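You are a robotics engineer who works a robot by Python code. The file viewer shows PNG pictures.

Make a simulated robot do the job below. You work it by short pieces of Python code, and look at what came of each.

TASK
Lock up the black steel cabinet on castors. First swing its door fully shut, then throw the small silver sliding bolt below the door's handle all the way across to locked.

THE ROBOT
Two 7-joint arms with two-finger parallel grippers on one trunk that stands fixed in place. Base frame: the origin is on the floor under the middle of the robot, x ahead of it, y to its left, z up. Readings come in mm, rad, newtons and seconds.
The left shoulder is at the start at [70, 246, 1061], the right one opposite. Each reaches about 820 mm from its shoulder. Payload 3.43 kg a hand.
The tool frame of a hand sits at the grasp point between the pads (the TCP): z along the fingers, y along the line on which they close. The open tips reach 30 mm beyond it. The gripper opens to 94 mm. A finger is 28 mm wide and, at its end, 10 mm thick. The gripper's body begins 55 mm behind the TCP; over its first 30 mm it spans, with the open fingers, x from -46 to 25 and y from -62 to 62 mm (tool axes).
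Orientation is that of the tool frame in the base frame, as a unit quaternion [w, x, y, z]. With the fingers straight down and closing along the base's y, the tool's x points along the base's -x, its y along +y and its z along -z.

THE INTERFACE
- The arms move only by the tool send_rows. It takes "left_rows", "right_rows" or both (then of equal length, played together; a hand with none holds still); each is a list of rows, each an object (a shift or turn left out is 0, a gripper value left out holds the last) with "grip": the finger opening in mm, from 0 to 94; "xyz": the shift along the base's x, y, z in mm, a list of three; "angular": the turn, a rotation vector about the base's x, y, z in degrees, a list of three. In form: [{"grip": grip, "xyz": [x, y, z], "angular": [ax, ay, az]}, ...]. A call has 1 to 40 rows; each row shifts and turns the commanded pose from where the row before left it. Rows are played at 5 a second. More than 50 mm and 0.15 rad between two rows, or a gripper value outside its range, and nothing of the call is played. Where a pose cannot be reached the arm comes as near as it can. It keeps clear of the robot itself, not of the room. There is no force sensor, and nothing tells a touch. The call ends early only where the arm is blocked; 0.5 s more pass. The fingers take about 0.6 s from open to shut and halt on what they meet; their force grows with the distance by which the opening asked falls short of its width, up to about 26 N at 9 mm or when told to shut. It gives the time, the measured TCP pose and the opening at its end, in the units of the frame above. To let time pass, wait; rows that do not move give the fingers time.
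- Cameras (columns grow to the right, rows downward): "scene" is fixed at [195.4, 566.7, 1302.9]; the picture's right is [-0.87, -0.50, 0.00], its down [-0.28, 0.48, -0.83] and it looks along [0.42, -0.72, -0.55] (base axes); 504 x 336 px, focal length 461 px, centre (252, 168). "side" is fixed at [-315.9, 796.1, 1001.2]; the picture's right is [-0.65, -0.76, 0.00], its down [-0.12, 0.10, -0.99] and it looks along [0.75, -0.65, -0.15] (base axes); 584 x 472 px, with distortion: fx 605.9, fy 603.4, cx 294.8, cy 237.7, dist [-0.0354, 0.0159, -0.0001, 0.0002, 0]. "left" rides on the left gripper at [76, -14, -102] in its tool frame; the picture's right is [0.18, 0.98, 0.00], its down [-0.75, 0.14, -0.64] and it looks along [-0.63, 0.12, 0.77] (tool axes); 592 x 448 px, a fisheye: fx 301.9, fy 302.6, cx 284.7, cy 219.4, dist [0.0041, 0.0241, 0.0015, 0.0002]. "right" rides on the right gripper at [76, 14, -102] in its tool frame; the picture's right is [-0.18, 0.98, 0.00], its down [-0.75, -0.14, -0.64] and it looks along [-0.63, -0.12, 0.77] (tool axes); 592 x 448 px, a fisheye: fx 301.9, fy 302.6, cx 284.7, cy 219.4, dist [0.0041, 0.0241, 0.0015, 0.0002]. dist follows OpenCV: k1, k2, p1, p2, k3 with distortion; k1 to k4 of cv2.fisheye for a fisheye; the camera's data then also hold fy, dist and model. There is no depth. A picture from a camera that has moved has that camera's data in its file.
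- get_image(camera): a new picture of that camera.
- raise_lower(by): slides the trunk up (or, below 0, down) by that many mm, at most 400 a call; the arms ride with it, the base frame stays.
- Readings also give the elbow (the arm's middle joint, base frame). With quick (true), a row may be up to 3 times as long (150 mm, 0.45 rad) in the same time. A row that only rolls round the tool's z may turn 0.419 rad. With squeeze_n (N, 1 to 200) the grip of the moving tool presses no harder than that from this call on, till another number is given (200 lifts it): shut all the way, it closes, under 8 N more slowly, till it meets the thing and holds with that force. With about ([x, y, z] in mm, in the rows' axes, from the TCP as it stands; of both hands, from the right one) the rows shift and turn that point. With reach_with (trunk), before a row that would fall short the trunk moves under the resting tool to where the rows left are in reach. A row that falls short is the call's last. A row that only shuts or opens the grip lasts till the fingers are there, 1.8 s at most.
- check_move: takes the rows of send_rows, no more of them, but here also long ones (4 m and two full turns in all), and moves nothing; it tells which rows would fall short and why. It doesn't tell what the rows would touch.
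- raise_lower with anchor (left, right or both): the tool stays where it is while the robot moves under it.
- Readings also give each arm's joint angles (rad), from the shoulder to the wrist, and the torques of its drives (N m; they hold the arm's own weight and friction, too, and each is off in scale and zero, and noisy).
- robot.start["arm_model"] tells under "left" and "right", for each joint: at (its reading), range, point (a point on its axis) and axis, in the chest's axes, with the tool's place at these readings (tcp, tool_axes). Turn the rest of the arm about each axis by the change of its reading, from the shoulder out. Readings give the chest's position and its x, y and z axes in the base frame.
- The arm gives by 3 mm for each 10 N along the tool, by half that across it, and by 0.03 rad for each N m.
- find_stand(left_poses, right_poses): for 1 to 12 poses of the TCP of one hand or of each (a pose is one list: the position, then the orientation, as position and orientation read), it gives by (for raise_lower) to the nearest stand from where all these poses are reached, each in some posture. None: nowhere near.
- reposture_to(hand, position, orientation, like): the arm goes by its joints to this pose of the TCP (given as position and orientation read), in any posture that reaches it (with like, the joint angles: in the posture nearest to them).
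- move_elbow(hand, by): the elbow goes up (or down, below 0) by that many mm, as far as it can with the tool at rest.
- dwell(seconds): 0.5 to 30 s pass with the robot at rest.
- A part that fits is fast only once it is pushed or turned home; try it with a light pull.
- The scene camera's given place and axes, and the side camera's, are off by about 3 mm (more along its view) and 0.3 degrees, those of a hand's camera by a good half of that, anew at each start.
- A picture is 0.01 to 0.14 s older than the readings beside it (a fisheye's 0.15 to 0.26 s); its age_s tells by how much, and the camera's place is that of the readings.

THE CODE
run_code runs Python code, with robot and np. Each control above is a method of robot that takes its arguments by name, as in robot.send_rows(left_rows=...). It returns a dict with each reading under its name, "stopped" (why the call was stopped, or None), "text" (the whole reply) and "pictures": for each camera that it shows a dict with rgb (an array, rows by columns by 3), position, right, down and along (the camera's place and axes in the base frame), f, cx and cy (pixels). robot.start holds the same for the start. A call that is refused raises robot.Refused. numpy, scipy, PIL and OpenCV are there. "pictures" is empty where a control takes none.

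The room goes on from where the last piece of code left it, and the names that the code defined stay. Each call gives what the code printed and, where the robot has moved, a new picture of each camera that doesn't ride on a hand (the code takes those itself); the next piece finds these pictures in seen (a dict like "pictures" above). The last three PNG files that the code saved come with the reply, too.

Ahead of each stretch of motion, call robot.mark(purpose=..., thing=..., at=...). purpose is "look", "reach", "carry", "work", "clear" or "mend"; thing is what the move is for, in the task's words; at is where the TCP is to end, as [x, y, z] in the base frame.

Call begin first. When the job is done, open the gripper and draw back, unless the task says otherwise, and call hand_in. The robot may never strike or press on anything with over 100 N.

Request:
begin()

```text
The code runs in /workdir/runs/start0.
clock: 0.0
left_position: [544.5, 220.5, 956.6]
left_orientation: [0.001, 0.0, 1.0, 0.0]
left_width: 94.0
left_joint angles: [2.601, 0.045, 0.108, 1.585, 0.222, -1.204, 0.459]
left_joint torques: [15.1, 0.21, -0.27, -6.51, -0.19, 0.02, 0.05]
left_elbow: [245.9, 257.2, 1291.2]
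right_position: [549.0, -203.9, 998.3]
right_orientation: [0.0, 0.0, 1.0, 0.0]
right_width: 93.9
right_joint angles: [2.253, 0.63, 0.974, 1.504, 1.566, 1.777, -3.011]
right_joint torques: [14.88, -2.61, 7.29, -3.11, 0.07, -0.12, -0.19]
right_elbow: [274.2, -397.7, 1204.5]
trunk travel left (down, up): [-641.0, 199.0]
chest position: [0.8, 0.0, 1061.2]
chest axes: [[1.0, 0.0, -0.0002], [0.0, 1.0, 0.0], [0.0002, 0.0, 1.0]]
at 0 s; pictures: scene, side
```

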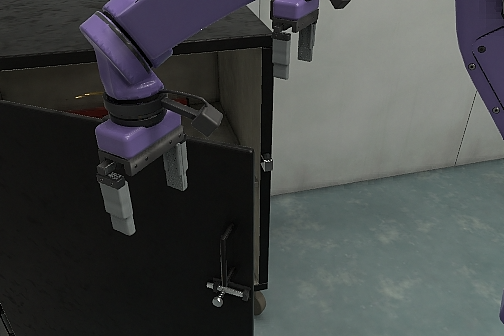

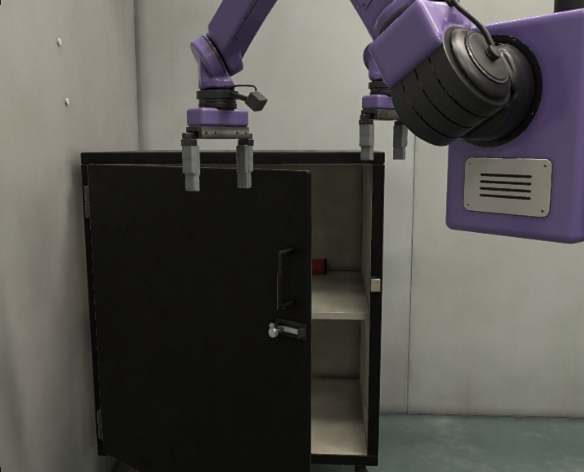

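```python
from PIL import Image
import cv2, json
print(robot.start.keys())
print(robot.start['pictures'].keys())
P={}
for c in ['scene','side','left','right']:
    r=robot.get_image(camera=c)
    p=r['pictures'][c]; P[c]=p
    print(c,{k:v for k,v in p.items() if k!='rgb'})
def up(p,name,s=2,box=None,gamma=1.0):
    a=p['rgb'] if isinstance(p,dict) else p
    a=(255*(a/255.)**gamma).astype(np.uint8)
    im=Image.fromarray(a)
    if box: im=im.crop(box)
    im=im.resize((int(im.width*s),int(im.height*s)),Image.BICUBIC); im.save(name)
up(P['left'],'l.png',2,gamma=.7);up(P['right'],'r.png',2,gamma=.7);up(P['scene'],'s.png',3,gamma=.6)
print(robot.start['arm_model'])
```

```text
dict_keys(['stopped', 'text', 'clock', 'left_position', 'left_orientation', 'left_width', 'left_joint angles', 'left_joint torques', 'left_elbow', 'right_position', 'right_orientation', 'right_width', 'right_joint angles', 'right_joint torques', 'right_elbow', 'trunk travel left (down, up)', 'chest position', 'chest axes', 'pictures', 'arm_model'])
dict_keys(['scene', 'right', 'left', 'side'])
scene {'position': array([ 195.4,  566.7, 1302.9]), 'right': array([-0.8659, -0.5002,  0.    ]), 'down': array([-0.2766,  0.4788, -0.8332]), 'along': array([ 0.4168, -0.7215, -0.553 ]), 'f': 460.8, 'cx': 252.0, 'cy': 168.0, 'age_s': 0.078}
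side {'position': array([-315.9,  796.1, 1001.2]), 'right': array([-0.6547, -0.7559,  0.    ]), 'down': array([-0.1169,  0.1012, -0.988 ]), 'along': array([ 0.7468, -0.6468, -0.1546]), 'f': 605.9, 'cx': 294.8, 'cy': 237.7, 'fy': 603.4, 'dist': array([-0.0354,  0.0159, -0.0001,  0.0002,  0.    ]), 'model': 'radial', 'age_s': 0.116}
left {'position': array([ 466.9,  206.6, 1059.7]), 'right': array([-1.842e-01,  9.829e-01,  6.000e-04]), 'down': array([0.7539, 0.1409, 0.6417]), 'along': array([ 0.6306,  0.1186, -0.767 ]), 'f': 301.9, 'cx': 284.7, 'cy': 219.4, 'fy': 302.6, 'dist': array([0.0041, 0.0241, 0.0015, 0.0002]), 'model': 'fisheye', 'age_s': 0.227}
right {'position': array([ 472.4, -190.4, 1100.7]), 'right': array([0.1852, 0.9827, 0.0011]), 'down': array([ 0.7533, -0.1426,  0.642 ]), 'along': array([ 0.6311, -0.1181, -0.7667]), 'f': 301.9, 'cx': 284.7, 'cy': 219.4, 'fy': 302.6, 'dist': array([0.0041, 0.0241, 0.0015, 0.0002]), 'model': 'fisheye', 'age_s': 0.213}
{'left': {'at': [2.60124, 0.04538, 0.10786, 1.58389, 0.22078, -1.2048, 0.45815], 'range': [[-1.15192, 2.96706], [-0.40143, 2.56563], [-2.56563, 2.56563], [0.03491, 2.51327], [-2.86234, 2.86234], [-2.86234, 2.86234], [-3.00197, 3.00197]], 'point': [[69.8, 177.1, 0.1], [69.8, 246.3, 0.1], [114.5, 250.3, 74.5], [243.9, 256.3, 233.1], [350.3, 246.0, 202.8], [543.3, 221.4, 84.9], [543.3, 221.4, 29.9]], 'axis': [[0.0, -1.0, 0.0], [-0.8576, 0.0, 0.5143], [-0.5138, -0.0454, -0.8567], [0.0691, 0.9932, -0.0941], [-0.8483, 0.1082, 0.5183], [-0.3831, -0.7767, 0.5], [-0.0002, -0.0001, 1.0]], 'slides': [False, False, False, False, False, False, False], 'tcp': [543.3, 221.4, -105.1], 'tool_axes': [[-1.0, 0.0001, -0.0002], [0.0001, 1.0, 0.0001], [0.0002, 0.0001, -1.0]]}, 'right': {'at': [2.25322, 0.62919, 0.97389, 1.50412, 1.56539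, 1.77744, -3.00999], 'range': [[-1.15192, 2.96706], [-0.40143, 2.56563], [-2.56563, 2.56563], [0.03491, 2.51327], [-2.86234, 2.86234], [-2.86234, 2.86234], [-3.00197, 3.00197]], 'point': [[69.8, -177.0, 0.1], [69.8, -246.2, 0.1], [124.3, -297.4, 44.4], [273.2, -396.8, 143.9], [373.0, -348.3, 149.1], [548.6, -205.5, 127.5], [548.7, -205.4, 72.5]], 'axis': [[0.0, -1.0, 0.0], [0.6308, 0.0, -0.776], [0.6274, -0.5885, 0.51], [-0.265, 0.4545, 0.8504], [0.7724, 0.6281, -0.0949], [-0.1123, 0.8589, -0.4996], [0.0011, 0.0008, -1.0]], 'slides': [False, False, False, False, False, False, False], 'tcp': [548.9, -205.3, -62.5], 'tool_axes': [[-1.0, 0.001, -0.0011], [0.001, 1.0, 0.0008], [0.0011, 0.0008, -1.0]]}}
at 0 s; pictures: l.png, r.png, s.png
```

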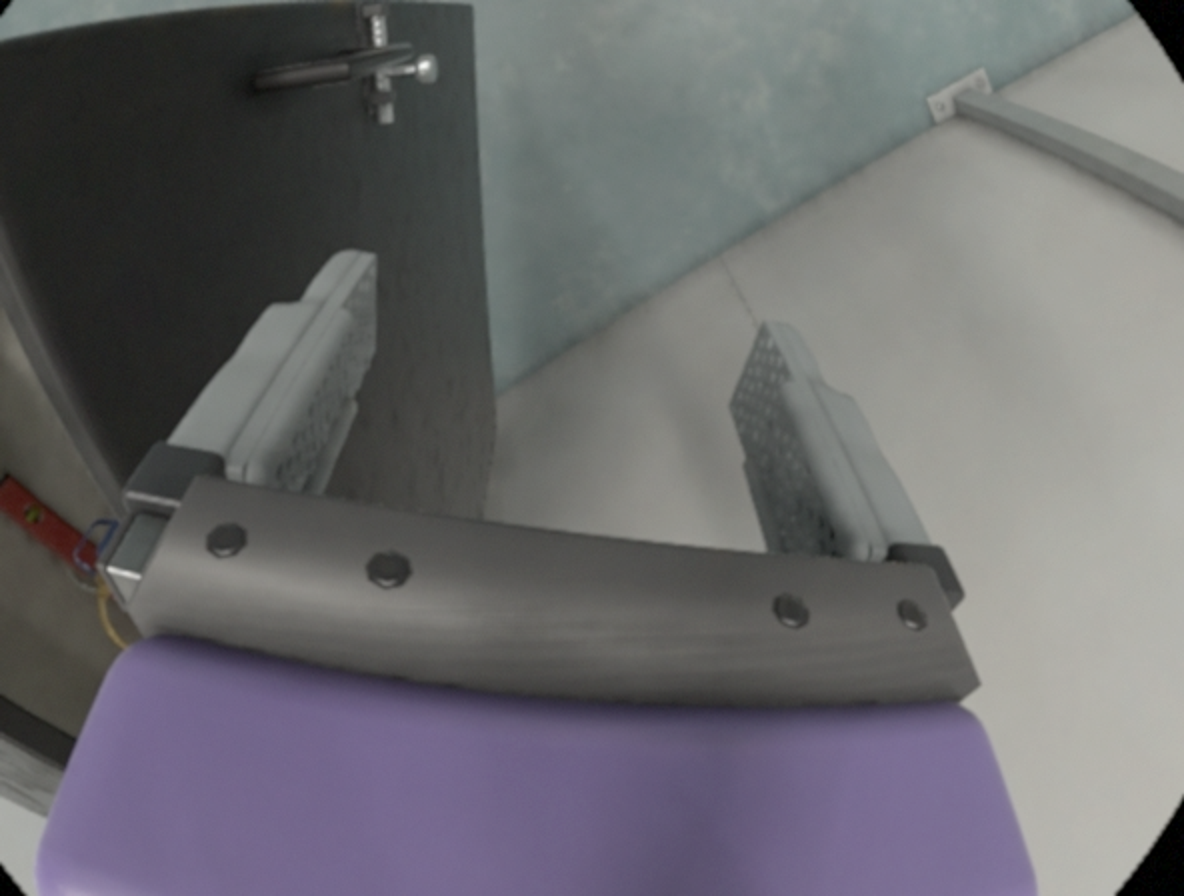

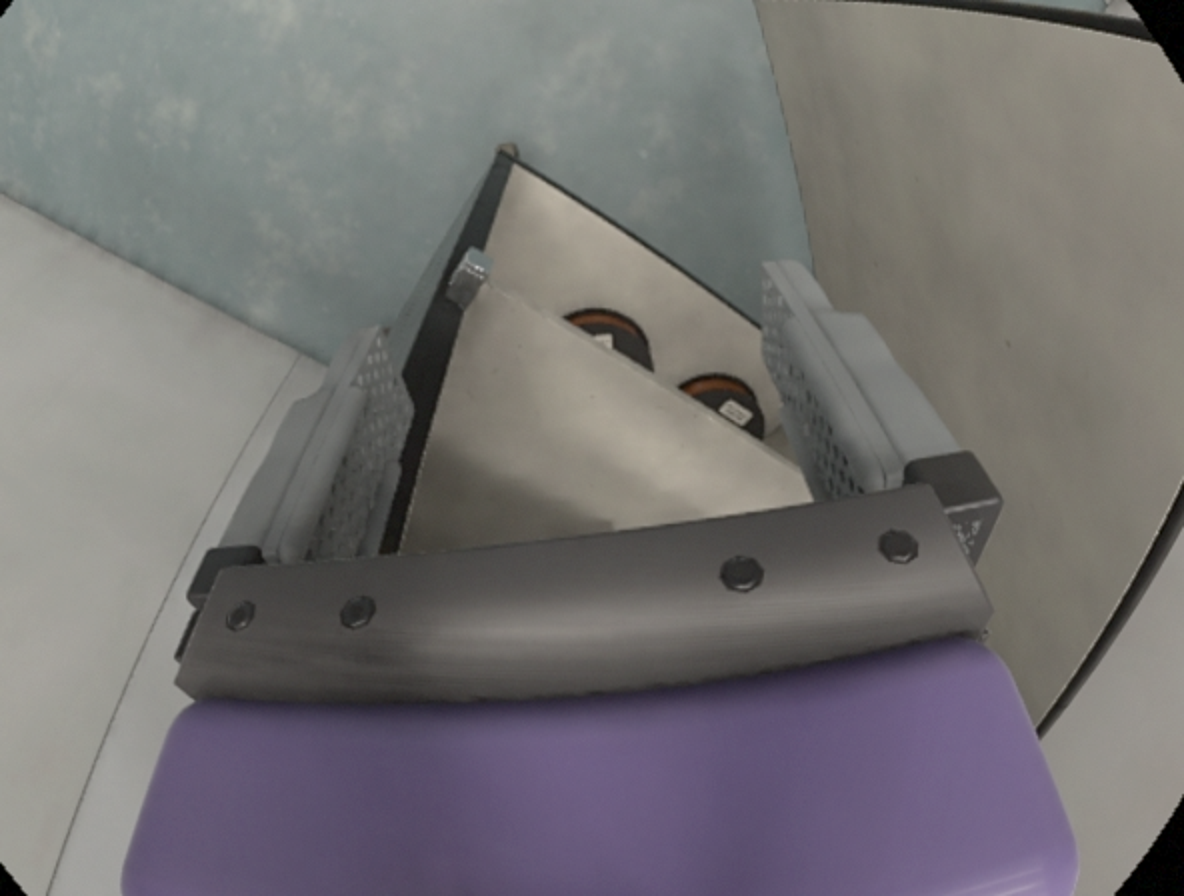

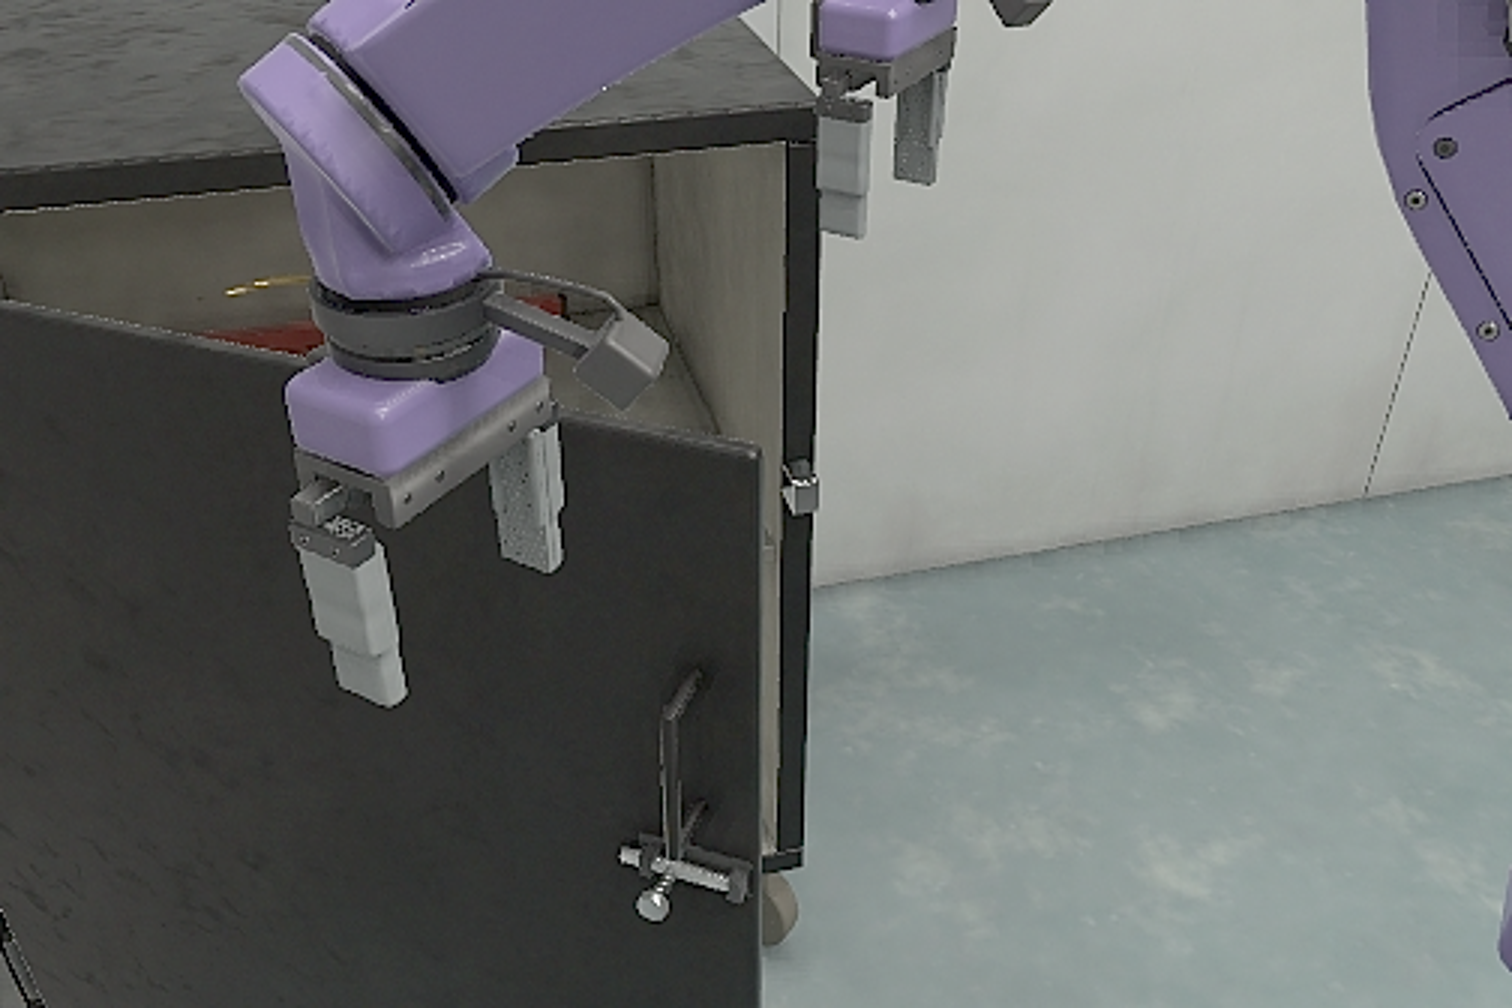

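```python
def avg(c,n=6):
    ps=[robot.get_image(camera=c)['pictures'][c] for i in range(n)]
    p=dict(ps[-1]); p['rgb']=np.mean([q['rgb'] for q in ps],0); return p
for c in ['scene','side','left','right']: P[c]=avg(c)
up(P['side'],'a.png',3,box=(60,120,420,472),gamma=.55)
up(P['side'],'b.png',8,box=(255,235,395,355),gamma=.55)
up(P['scene'],'c.png',8,box=(190,210,290,330),gamma=.55)
```

```text
at 0 s; pictures: a.png, b.png, c.png
```

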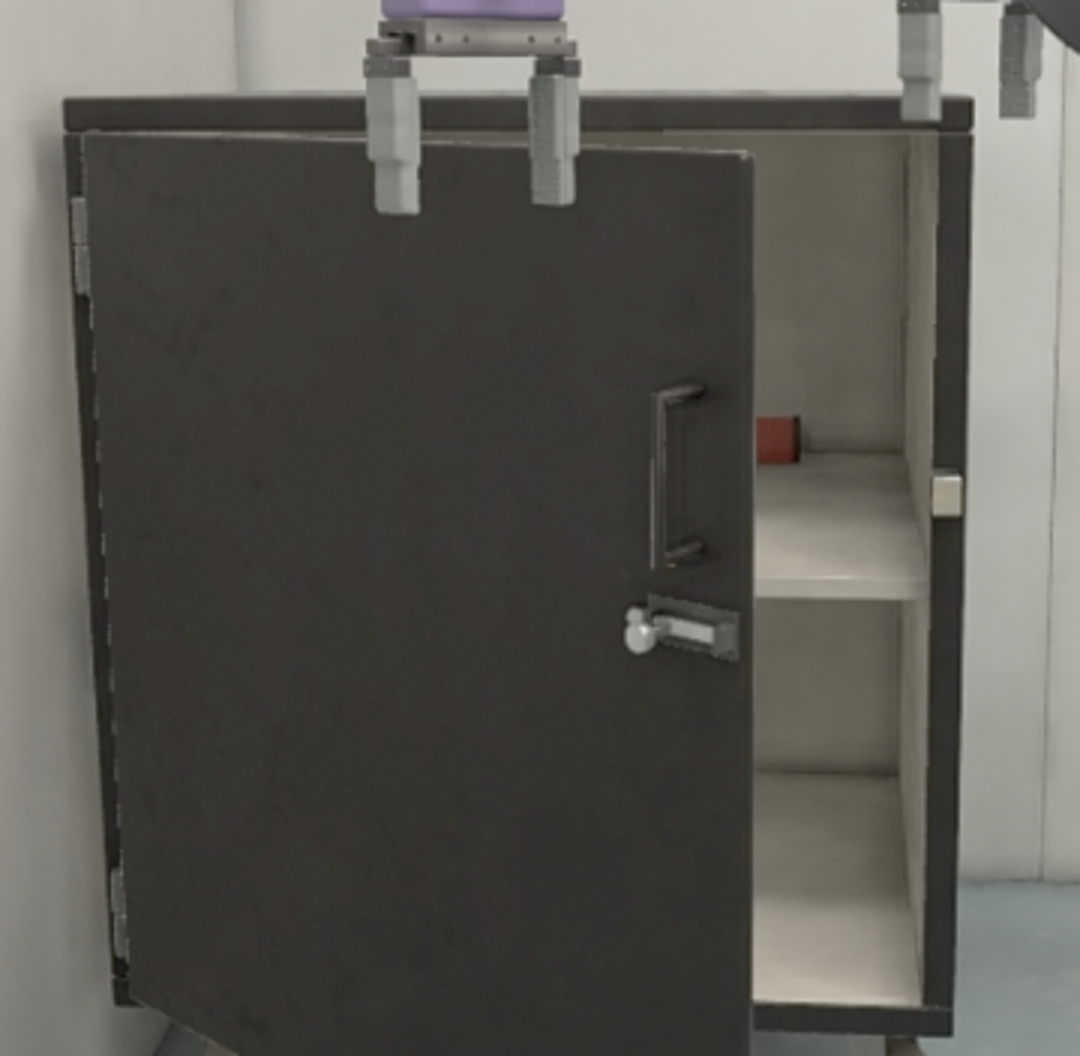

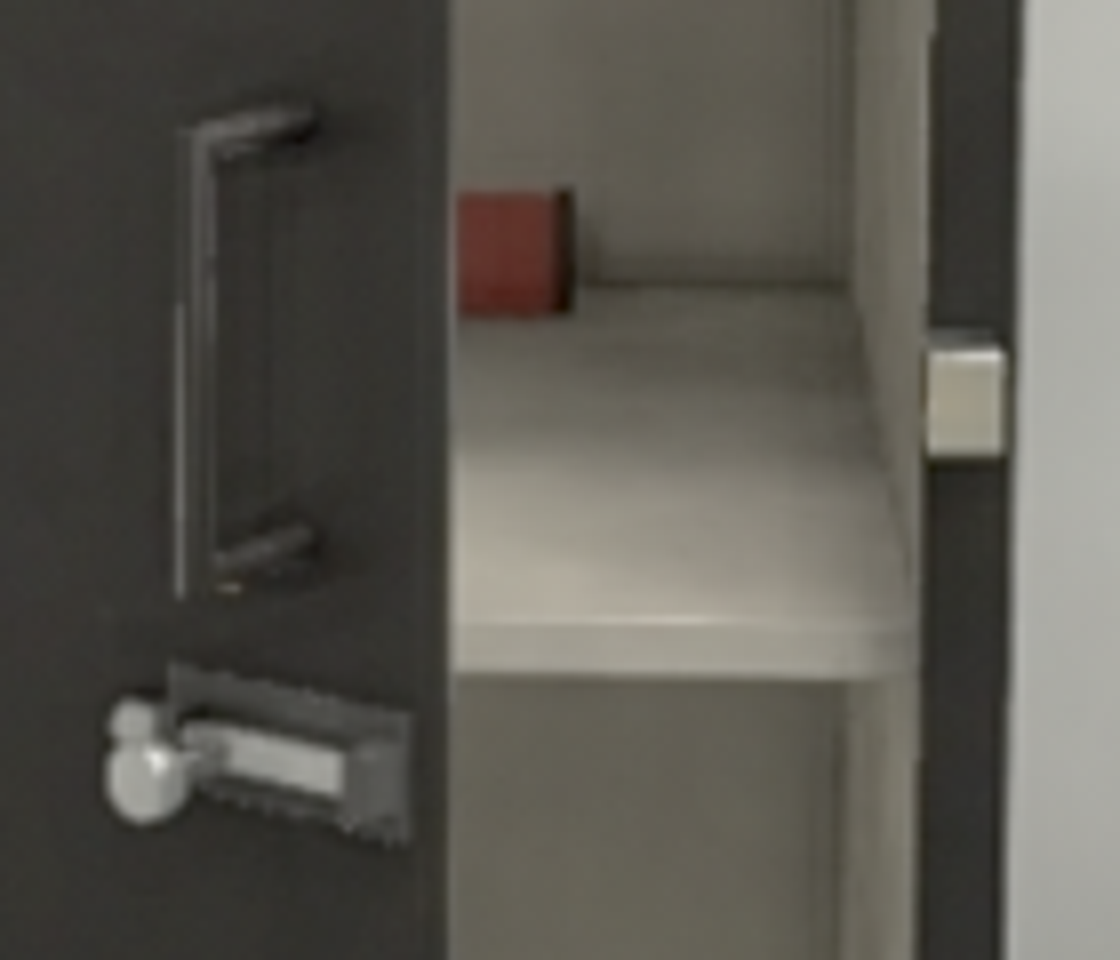

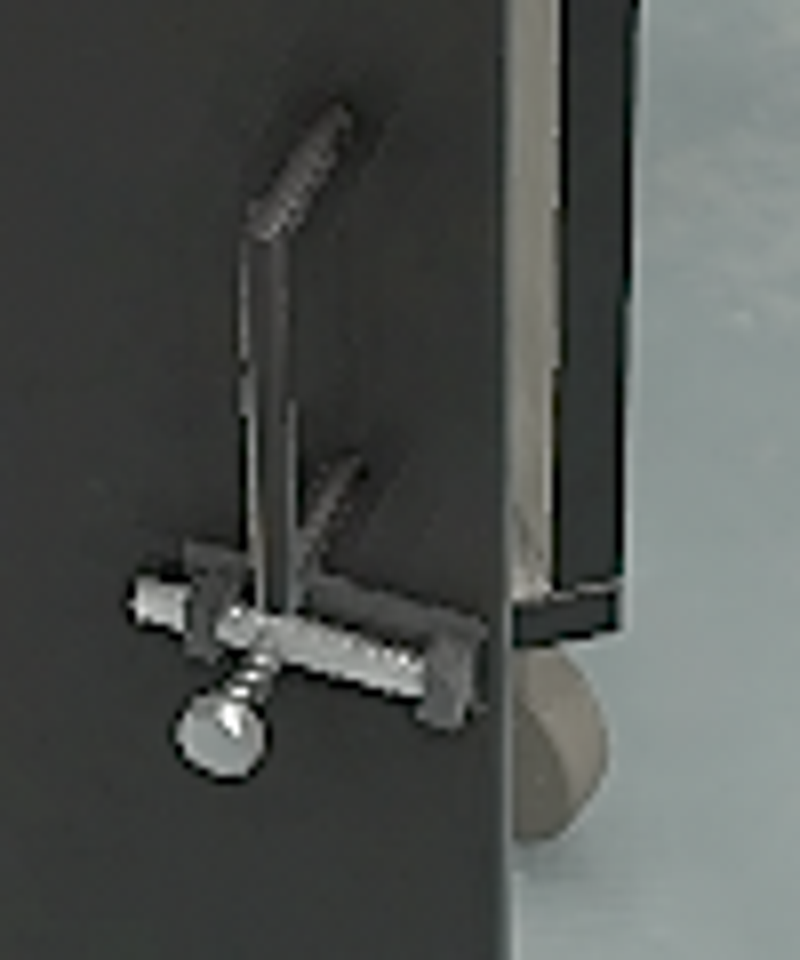

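```python
from scipy.spatial.transform import Rotation as R
from scipy.optimize import least_squares
np.set_printoptions(precision=1,suppress=True,linewidth=150)
def Kd(p): return np.array([[p['f'],0,p['cx']],[0,p.get('fy',p['f']),p['cy']],[0,0,1.]])
def Rc(p): return np.array([p['right'],p['down'],p['along']],float)
def ray(p,uv):
    uv=np.array(uv,float).reshape(1,1,2); m=p.get('model')
    if m=='fisheye': n=cv2.fisheye.undistortPoints(uv,Kd(p),np.array(p['dist'],float))[0,0]
    elif m: n=cv2.undistortPoints(uv,Kd(p),np.array(p['dist'],float))[0,0]
    else: n=(uv[0,0]-[p['cx'],p['cy']])/p['f']
    d=Rc(p).T@np.array([n[0],n[1],1.]); return np.array(p['position'],float),d/np.linalg.norm(d)
def proj(p,X):
    X=np.atleast_2d(np.array(X,float)); c=(X-p['position'])@Rc(p).T; m=p.get('model')
    if m=='fisheye':
        r=np.hypot(c[:,0],c[:,1]); th=np.arctan2(r,c[:,2]); k=p['dist']
        td=th*(1+k[0]*th**2+k[1]*th**4+k[2]*th**6+k[3]*th**8)
        return np.c_[p['cx']+p['f']*td*c[:,0]/r,p['cy']+p['fy']*td*c[:,1]/r]
    return cv2.projectPoints(c.reshape(-1,1,3),np.zeros(3),np.zeros(3),Kd(p),np.array(p.get('dist',np.zeros(5)),float))[0][:,0]
def tri(*obs):
    A=np.zeros((3,3));b=np.zeros(3);rs=[ray(p,uv) for p,uv in obs]
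    for o,d in rs:
        M=np.eye(3)-np.outer(d,d);A+=M;b+=M@o
    X=np.linalg.solve(A,b)
    return X,np.array([np.linalg.norm(np.cross(X-o,d)) for o,d in rs])
def onz(p,uv,z):
    o,d=ray(p,uv); return o+d*(z-o[2])/d[2]
def onplane(p,uv,X0,n):
    o,d=ray(p,uv); return o+d*np.dot(np.array(X0)-o,n)/np.dot(d,n)
S,D,L,Rr=P['scene'],P['side'],P['left'],P['right']
a=lambda x,y:(60+x/3,120+y/3); b=lambda x,y:(255+x/8,235+y/8); c=lambda x,y:(190+x/8,210+y/8); s=lambda x,y:(x/3,y/3); h=lambda x,y:(x/2,y/2)
print('knob',tri((S,c(222,735)),(D,b(146,780)),(L,h(427,68))))
print('knob',tri((S,c(222,735)),(D,b(146,780))))
print('door top corner',tri((S,s(757,452)),(D,a(748,155))))
print('handle top',tri((S,c(265,235)),(D,b(198,135))))
print('handle top base',tri((S,c(338,120)),(D,b(305,118))))
print('handle bot base',tri((S,c(350,470)),(D,b(305,540))))
print('keeper',tri((S,s(804,498)),(D,b(965,405)),(Rr,h(476,258))))
print('cab top right',tri((S,s(818,107)),(D,a(974,99))))
print('cab bot right',tri((S,c(625,630)),(D,a(953,1036))))
print('bolt tail',tri((S,c(135,600)),(D,b(120,720)),(L,h(386,120))))
print('bolt guide',tri((S,c(440,690)),(D,b(368,795))))
up(L,'a.png',8,box=(110,0,240,80),gamma=.7)
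up(Rr,'b.png',8,box=(200,60,300,180),gamma=.7)
up(S,'c.png',8,box=(230,120,300,200),gamma=.6)
```

```text
knob (array([517. , 125.5, 658.7]), array([2.9, 1.6, 3.3]))
knob (array([521.6, 123.1, 655.9]), array([0.1, 0.1]))
door top corner (array([482.8,  69.5, 951.7]), array([0.7, 0.7]))
handle top (array([505.4, 120.5, 809.1]), array([0.2, 0.2]))
handle top base (array([512.1,  83. , 807.8]), array([0., 0.]))
handle bot base (array([511.4,  83.7, 708.1]), array([0., 0.]))
keeper (array([ 644.4, -296.8,  658.9]), array([4.8, 2.1, 3.6]))
cab top right (array([ 669.6, -347.7,  977.7]), array([0.4, 0.4]))
cab bot right (array([ 663.5, -345.1,  154.5]), array([1.5, 1.5]))
bolt tail (array([555. , 102.5, 659.2]), array([3.4, 1.6, 4.3]))
bolt guide (array([487.8,  85.2, 652.4]), array([0.3, 0.3]))
at 0 s; pictures: a.png, b.png, c.png
```

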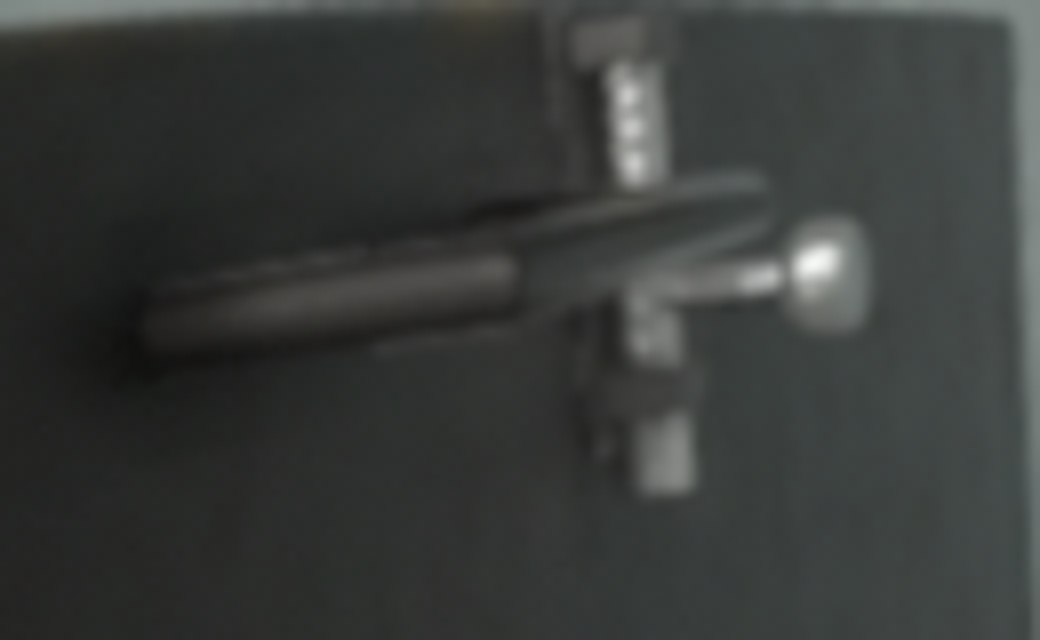

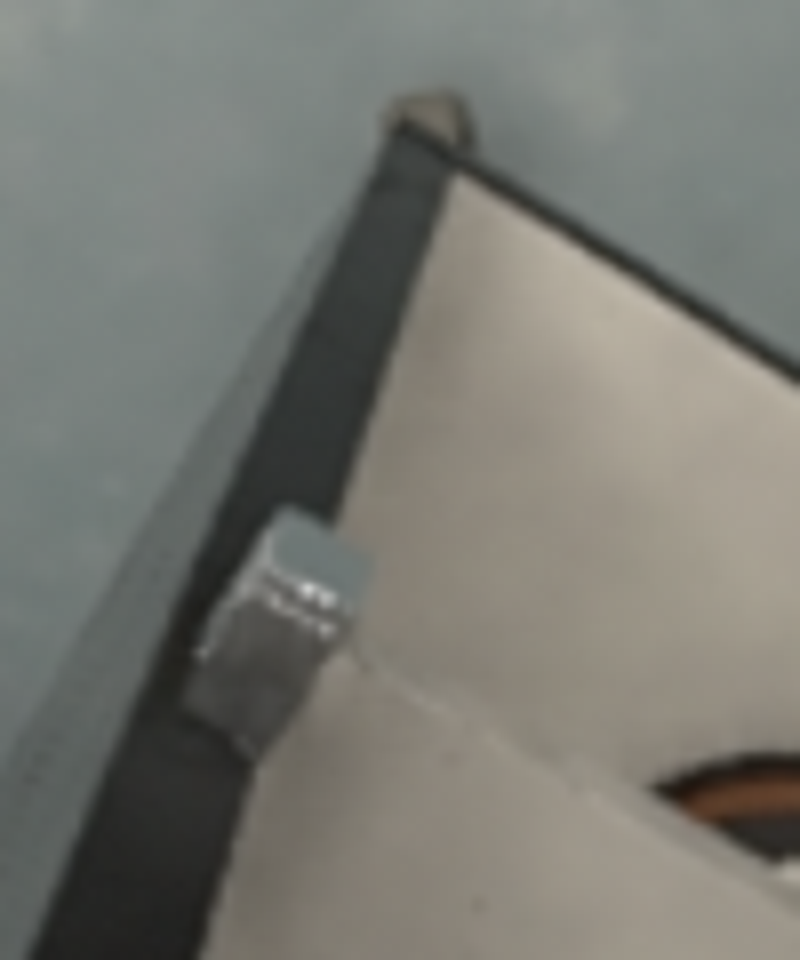

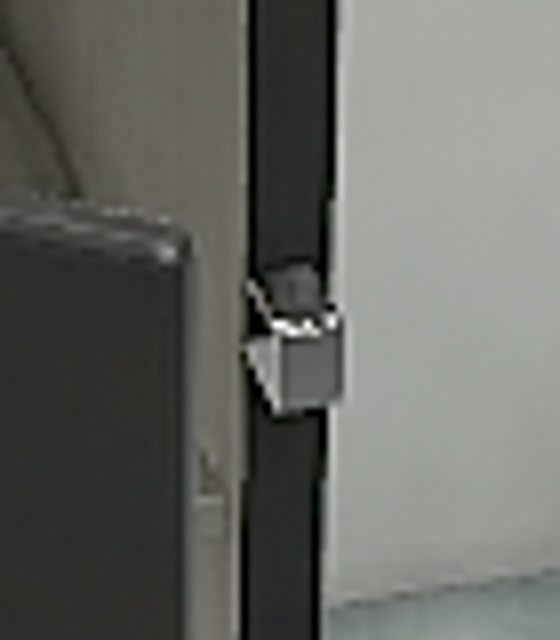

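```python
print('cab bot left',onz(D,a(115,1005),154.5))
print('cab bot right',onz(D,a(953,1036),154.5))
for q in [(0,175),(280,153),(520,131),(818,107)]: print('top edge',onz(S,s(*q),977.7))
for q in [(0,210),(280,184),(520,164),(815,140)]: print('top edge low',onz(S,s(*q),953))
for q in [(0,303),(200,342),(560,412),(757,448)]: print('door top',onz(S,s(*q),951.7))
print('door bottom hinge', onz(D,a(131,997),180), onz(D,a(237,1054),180))
print('door bot L', onz(L,h(473,5),180), onz(L,h(497,420),180))
up(S,'a.png',6,box=(0,240,80,336),gamma=.5)
up(D,'b.png',8,box=(70,140,130,240),gamma=.5)
up(D,'c.png',8,box=(70,390,150,472),gamma=.5)
```

```text
cab bot left [1199.2  197.2  154.5]
cab bot right [ 663.7 -343.3  154.5]
top edge [1072.    51.5  977.7]
top edge [943.2 -72.2 977.7]
top edge [ 828.8 -191.6  977.7]
top edge [ 669.5 -347.   977.7]
top edge low [1079.1   54.8  953. ]
top edge low [952.3 -74.6 953. ]
top edge low [ 831.4 -191.1  953. ]
top edge low [ 670.2 -344.7  953. ]
door top [952.2 145.8 951.7]
door top [810.5 122.1 951.7]
door top [589.3  85.  951.7]
door top [484.5  65.3 951.7]
door bottom hinge [1158.   198.4  180. ] [1008.5  170.2  180. ]
door bot L [474.1  77.6 180. ] [1170.2  201.8  180. ]
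at 0 s; pictures: a.png, b.png, c.png
```

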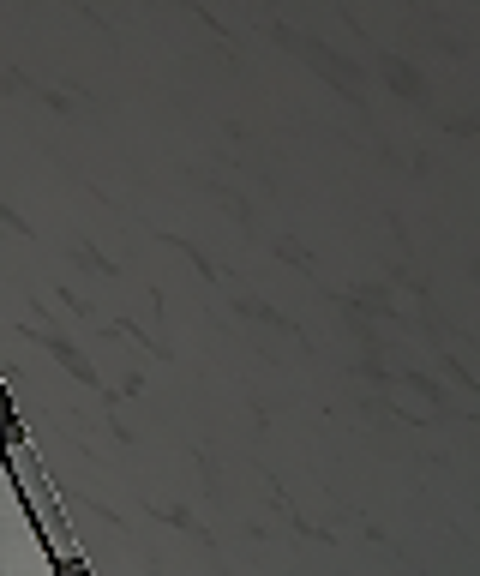

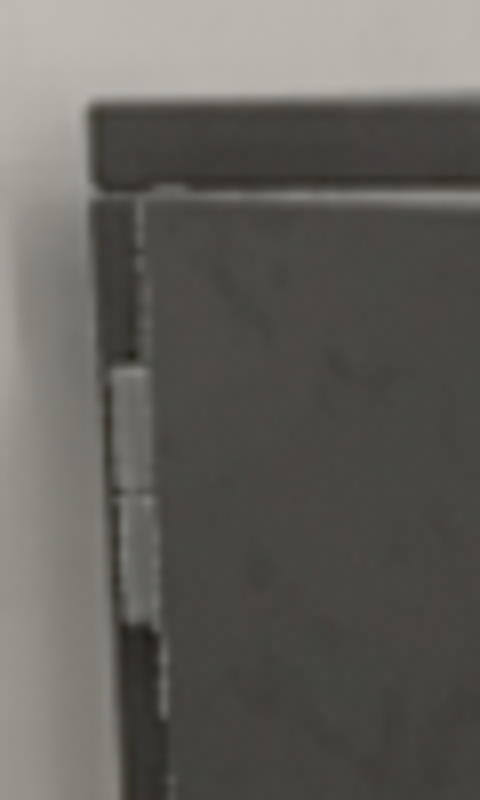

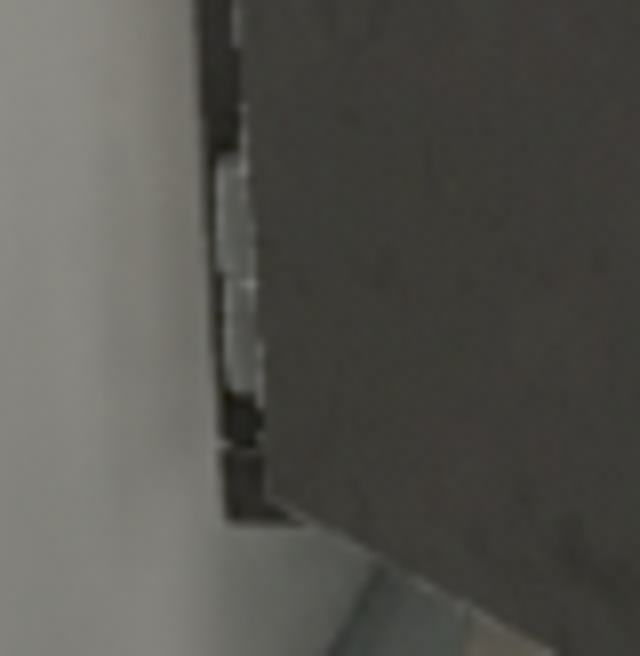

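```python
print('hinge low',tri((S,(42/6,240+490/6)),(D,(70+238/8,390+278/8))))
def Rtool(yaw,pitch,roll=0):
    # z along fingers: yaw about base z, pitch down; x (camera side) up when roll=0
    y,p=np.radians([yaw,pitch])
    z=np.array([np.cos(y)*np.cos(p),np.sin(y)*np.cos(p),-np.sin(p)])
    x=np.array([np.cos(y)*np.sin(p),np.sin(y)*np.sin(p),np.cos(p)])
    M=np.c_[x,np.cross(z,x),z]
    return R.from_matrix(M)*R.from_euler('z',roll,degrees=True)
def quat(r): q=r.as_quat(); return [float(q[3]),*map(float,q[:3])]
def fromq(q): return R.from_quat([q[1],q[2],q[3],q[0]])
def pose(X,r): return [*map(float,X),*quat(r)]
def fs(**k):
    try: 
        r=robot.find_stand(**k); return r['text']
    except robot.Refused as e: return 'ref '+str(e)
for roll in (0,90,180,-90):
  print(roll,'L push end',fs(left_poses=[pose([690,-265,880],Rtool(-45,0,roll))]))
  print(roll,'L handle end',fs(left_poses=[pose([667,-258,770],Rtool(-45,0,roll))]))
  print(roll,'L knob end',fs(left_poses=[pose([645,-255,656],Rtool(-45,0,roll))]))
  print(roll,'R knob',fs(right_poses=[pose([665,-233,656],Rtool(-45,0,roll))]))
```

```text
hinge low (array([1198.2,  188.6,  241.4]), array([0.1, 0.1]))
0 L push end by: None
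0 L handle end by: None
0 L knob end by: None
0 R knob by: -300.0
90 L push end by: None
90 L handle end by: None
90 L knob end by: None
90 R knob by: -300.0
180 L push end by: None
180 L handle end by: None
180 L knob end by: None
180 R knob by: -300.0
-90 L push end by: None
-90 L handle end by: None
-90 L knob end by: None
-90 R knob by: -300.0
at 0 s; pictures: scene, side
```

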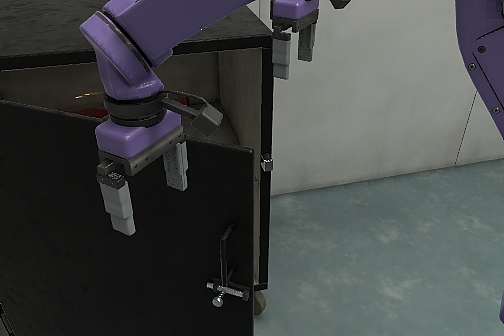

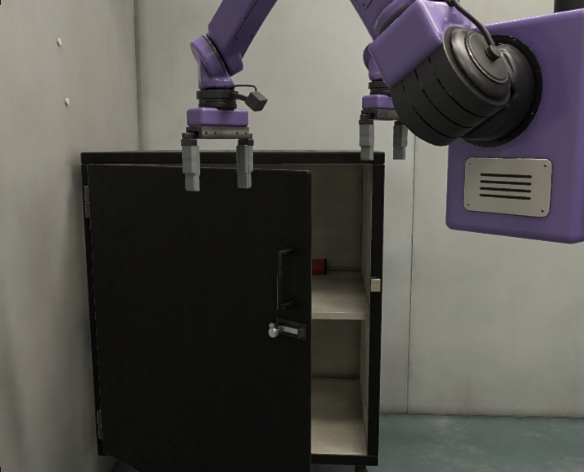

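```python
AM=robot.start['arm_model']
def fk(side,q,zc=1061.2):
    m=AM[side]; Rm=np.eye(3); t=np.zeros(3); pts=[]
    for i in range(7):
        p=np.array(m['point'][i]); ax=np.array(m['axis'][i]); ax=ax/np.linalg.norm(ax)
        pts.append(Rm@p+t)
        Ri=R.from_rotvec(ax*(q[i]-m['at'][i])).as_matrix()
        t=Rm@(p-Ri@p)+t; Rm=Rm@Ri
    off=np.array([0.8,0,zc])
    return Rm@np.array(m['tcp'])+t+off, Rm@np.array(m['tool_axes']).T, np.array(pts)+off
def ik(side,X,r,q0,zc=1061.2,w=0.3,marg=0.05):
    rg=np.array(AM[side]['range']); lo,hi=rg[:,0]+marg,rg[:,1]-marg; Rt=r.as_matrix()
    q0=np.array(q0)
    def f(q):
        x,M,_=fk(side,q,zc); return np.r_[x-X,200*R.from_matrix(Rt.T@M).as_rotvec(),w*(q-q0)]
    s_=least_squares(f,np.clip(q0,lo+1e-4,hi-1e-4),bounds=(lo,hi),max_nfev=60)
    return s_.x,np.linalg.norm(s_.fun[:6])
qR0=np.array(AM['right']['at']); qL0=np.array(AM['left']['at'])
print(fk('right',qR0)[0])
for pitch in (0,15,30,45):
  for yaw in (0,-15,-30,-45):
    print('start',pitch,yaw,fs(right_poses=[pose([490,100,880],Rtool(yaw,pitch,180))]),end=' | ')
  print()
for pitch in (0,10,20,30,45):
    print('end',pitch,fs(right_poses=[pose([680,-270,880],Rtool(-45,pitch,180))]),'knob',fs(right_poses=[pose([670,-238,656],Rtool(-45,pitch,180)),pose([645,-263,656],Rtool(-45,pitch,180))]))
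```

```text
[ 549.7 -205.3  998.7]
start 0 0 by: 0.0 | start 0 -15 by: 0.0 | start 0 -30 by: 0.0 | start 0 -45 by: None | 
start 15 0 by: 0.0 | start 15 -15 by: 0.0 | start 15 -30 by: 0.0 | start 15 -45 by: None | 
start 30 0 by: 0.0 | start 30 -15 by: 0.0 | start 30 -30 by: 100.0 | start 30 -45 by: 0.0 | 
start 45 0 by: 0.0 | start 45 -15 by: 0.0 | start 45 -30 by: 100.0 | start 45 -45 by: 100.0 | 
end 0 by: -100.0 knob by: -300.0
end 10 by: -100.0 knob by: -300.0
end 20 by: -100.0 knob by: -300.0
end 30 by: -100.0 knob by: -300.0
end 45 by: 0.0 knob by: -200.0
at 0 s; pictures: scene, side
```

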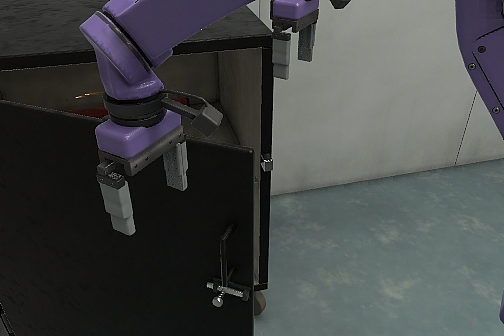

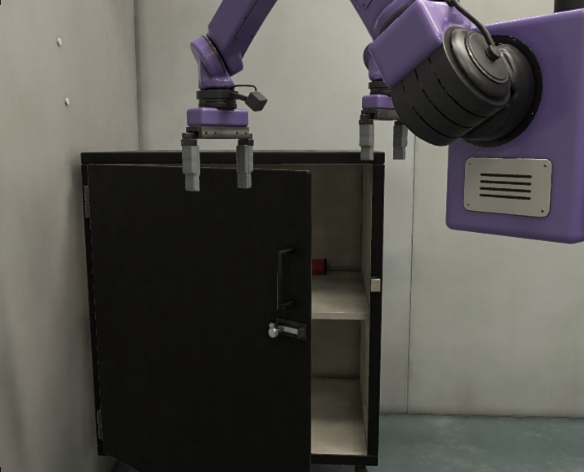

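```python
from scipy.interpolate import PchipInterpolator, CubicSpline
from scipy.spatial.transform import Slerp, RotationSpline
H=np.array([1196.,188.,0]); 
def dframe(ang):
    # ang: opening in degrees. u: hinge->free edge, n: outward
    t=np.radians(225-ang); u=np.array([np.cos(t),np.sin(t),0]); n=np.array([u[1],-u[0],0]); return u,n
for nm,X in dict(knob=[521.6,123.1,655.9],corner=[482.8,69.5,951.7],htop=[505.4,120.5,809],hbase=[512.1,83,808],guide=[487.8,85.2,652]).items():
    u,n=dframe(35.5); print(nm,(np.array(X)-H)@u,(np.array(X)-H)@n)
u,n=dframe(0); print(u,n)
for nm,X in dict(keeper=[644.4,-296.8,0],ctr=[669.6,-347.7,0],cbr=[663.5,-345.1,0],top=[1072,51.5,0]).items(): print(nm,(np.array(X)-H)@u,(np.array(X)-H)@n)
def torows(X0,r0,Xs,rs,grips=None):
    rows=[]
    for i,(X,r) in enumerate(zip(Xs,rs)):
        row={'xyz':[float(v) for v in np.array(X)-X0],'angular':[float(v) for v in np.degrees((r*r0.inv()).as_rotvec())]}
        if grips is not None and grips[i] is not None: row['grip']=float(grips[i])
        rows.append(row); X0=np.array(X,float); r0=r
    return rows
def cm(**k):
    try: return robot.check_move(**k)['text']
    except robot.Refused as e: return 'ref '+str(e)
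XR=np.array(robot.start['right_position']); rR=fromq(robot.start['right_orientation'])
XL=np.array(robot.start['left_position']); rL=fromq(robot.start['left_orientation'])
def sim(side,X0,r0,wps,q,zc=1061.2,n=8,show=True):
    for X,r in wps:
        sl=Slerp([0,1],R.concatenate([r0,r])); em=0
        for t in np.linspace(0,1,n+1)[1:]:
            q,e=ik(side,X0+(np.array(X)-X0)*t,sl(t),q,zc); em=max(em,e)
        if show: print(np.array(X),'err %.1f'%em,np.round(q,2).tolist(),'elbow',fk(side,q,zc)[2][3])
        X0=np.array(X,float); r0=r
    return q
for pitch in (20,35,45):
    wps=[([450,-20,990],Rtool(-10,70,180)),([450,110,900],Rtool(-25,pitch,180)),([510,95,880],Rtool(-30,pitch,180)),([570,-100,880],Rtool(-40,pitch,180)),([690,-270,880],Rtool(-45,pitch,180))]
    print('pitch',pitch); sim('right',XR,rR,wps,qR0)
    print(cm(right_rows=torows(XR,rR,*zip(*wps)),left_rows=torows(XL,rL,[XL+[-60,200,50]]*5,[rL]*5)))
```

```text
knob 675.8625992970668 47.298169852674526
corner 722.9770323108438 0.837108717673224
htop 692.2695498172078 47.40759850362072
hbase 691.8507215066836 9.316069486707995
guide 715.4543568911449 15.496554632504383
[-0.7 -0.7  0. ] [-0.7  0.7  0. ]
keeper 732.8454680217379 47.234732983261246
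ctr 751.0181122982322 -6.576093065035062
cbr 753.4929860323851 -0.42426406871205824
top 184.20131649909564 -8.838834764831867
pitch 20
[450 -20 990] err 0.0 [2.3, 0.36, 1.19, 1.92, 1.39, 1.55, -1.98] elbow [ 287.2 -321.4 1240.7]
[450 110 900] err 0.0 [1.75, -0.35, 1.2, 1.53, -0.22, 2.6, -1.96] elbow [ 330.9 -120.6 1096.2]
[510  95 880] err 0.0 [1.62, -0.32, 1.18, 1.33, -0.24, 2.47, -1.95] elbow [ 337.1 -129.1 1064.1]
[ 570 -100  880] err 0.0 [1.68, 0.22, 1.13, 1.68, -0.28, 2.41, -1.87] elbow [ 358.7 -283.2 1080.5]
[ 690 -270  880] err 0.0 [1.54, 0.53, 1.28, 1.4, -0.21, 1.87, -1.85] elbow [ 334.6 -367.8 1045.1]
right hand would fall short: row 2 (row 2: the arm would meet the robot's body; short by 51.0 mm and 0.297 rad; another posture of the arm reaches the last pose; with reach_with the robot looks for a place from which the rows are in reach)
pitch 35
[450 -20 990] err 0.0 [2.3, 0.36, 1.19, 1.92, 1.39, 1.55, -1.98] elbow [ 287.2 -321.4 1240.7]
[450 110 900] err 0.0 [2.03, -0.35, 1.14, 1.55, 0.63, 2.01, -1.51] elbow [ 311.9 -121.2 1165.5]
[510  95 880] err 0.0 [1.92, -0.35, 1.05, 1.36, 0.62, 1.94, -1.55] elbow [ 322.8 -123.2 1138.6]
[ 570 -100  880] err 0.0 [2.0, 0.15, 0.92, 1.7, 0.56, 1.84, -1.45] elbow [ 342.2 -265.  1164.2]
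[ 690 -270  880] err 0.0 [1.9, 0.42, 0.85, 1.37, 0.56, 1.5, -1.63] elbow [ 336.4 -342.6 1130.6]
right hand would fall short: row 2 (row 2: the arm would meet the robot's body; short by 29.0 mm and 0.122 rad; another posture of the arm reaches the last pose; with reach_with the robot looks for a place from which the rows are in reach)
pitch 45
[450 -20 990] err 0.0 [2.3, 0.36, 1.19, 1.92, 1.39, 1.55, -1.98] elbow [ 287.2 -321.4 1240.7]
[450 110 900] err 0.0 [2.19, -0.35, 1.08, 1.55, 1.06, 1.69, -1.41] elbow [ 293.1 -122.  1202. ]
[510  95 880] err 0.0 [2.06, -0.35, 0.99, 1.36, 1.03, 1.67, -1.48] elbow [ 310.8 -123.3 1170.5]
[ 570 -100  880] err 0.0 [2.13, 0.11, 0.81, 1.68, 0.95, 1.54, -1.39] elbow [ 326.9 -256.5 1199. ]
[ 690 -270  880] err 0.0 [2.01, 0.35, 0.69, 1.31, 0.98, 1.3, -1.68] elbow [ 332.7 -326.4 1159.3]
right hand would fall short: row 2 (row 2: the arm would meet the robot's body; short by 10.0 mm and 0.035 rad; another posture of the arm reaches the last pose; with reach_with the robot looks for a place from which the rows are in reach)
at 0 s; pictures: scene, side
```

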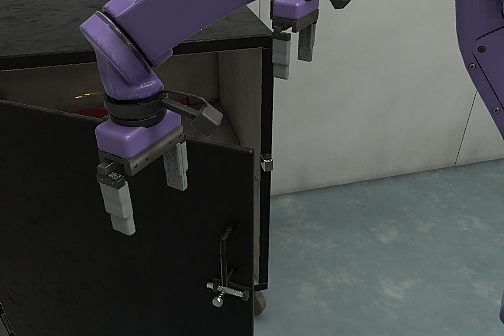

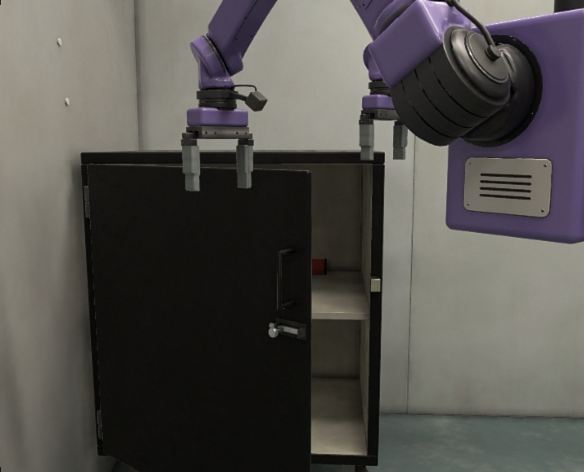

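```python
from PIL import ImageDraw
def draw(p,name,box,s_,segs=(),pts=(),gamma=.6):
    a_=(255*(p['rgb']/255.)**gamma).astype(np.uint8)
    im=Image.fromarray(a_).crop(box); im=im.resize((int(im.width*s_),int(im.height*s_)),Image.BICUBIC); d=ImageDraw.Draw(im)
    for A,B in segs:
        q=(proj(p,np.linspace(A,B,12))-box[:2])*s_; d.line([tuple(v) for v in q],fill=(255,0,0))
    for X in pts:
        q=(proj(p,X)[0]-box[:2])*s_; d.ellipse([q[0]-3,q[1]-3,q[0]+3,q[1]+3],outline=(0,255,0))
    if name: im.save(name)
    return im
def tipsegs(X,r,w):
    M=r.as_matrix(); out=[]
    for sg in (1,-1):
        cs=[X+M@np.array([x,sg*(w/2+y),30]) for x,y in [(-14,0),(14,0),(14,10),(-14,10)]]
        out+=[(cs[i],cs[(i+1)%4]) for i in range(4)]
    return out
sg=tipsegs(XL,rL,94)+tipsegs(XR,rR,94)
draw(S,'a.png',(90,20,340,250),5,sg)
draw(D,'b.png',(170,120,420,210),6,sg)
i1=draw(L,None,(120,100,440,260),3,sg[:8]); i2=draw(Rr,None,(120,100,440,260),3,sg[8:])
im=Image.new('RGB',(960,960)); im.paste(i1,(0,0)); im.paste(i2,(0,480)); im.save('c.png')
```

```text
at 0 s; pictures: a.png, b.png, c.png
```

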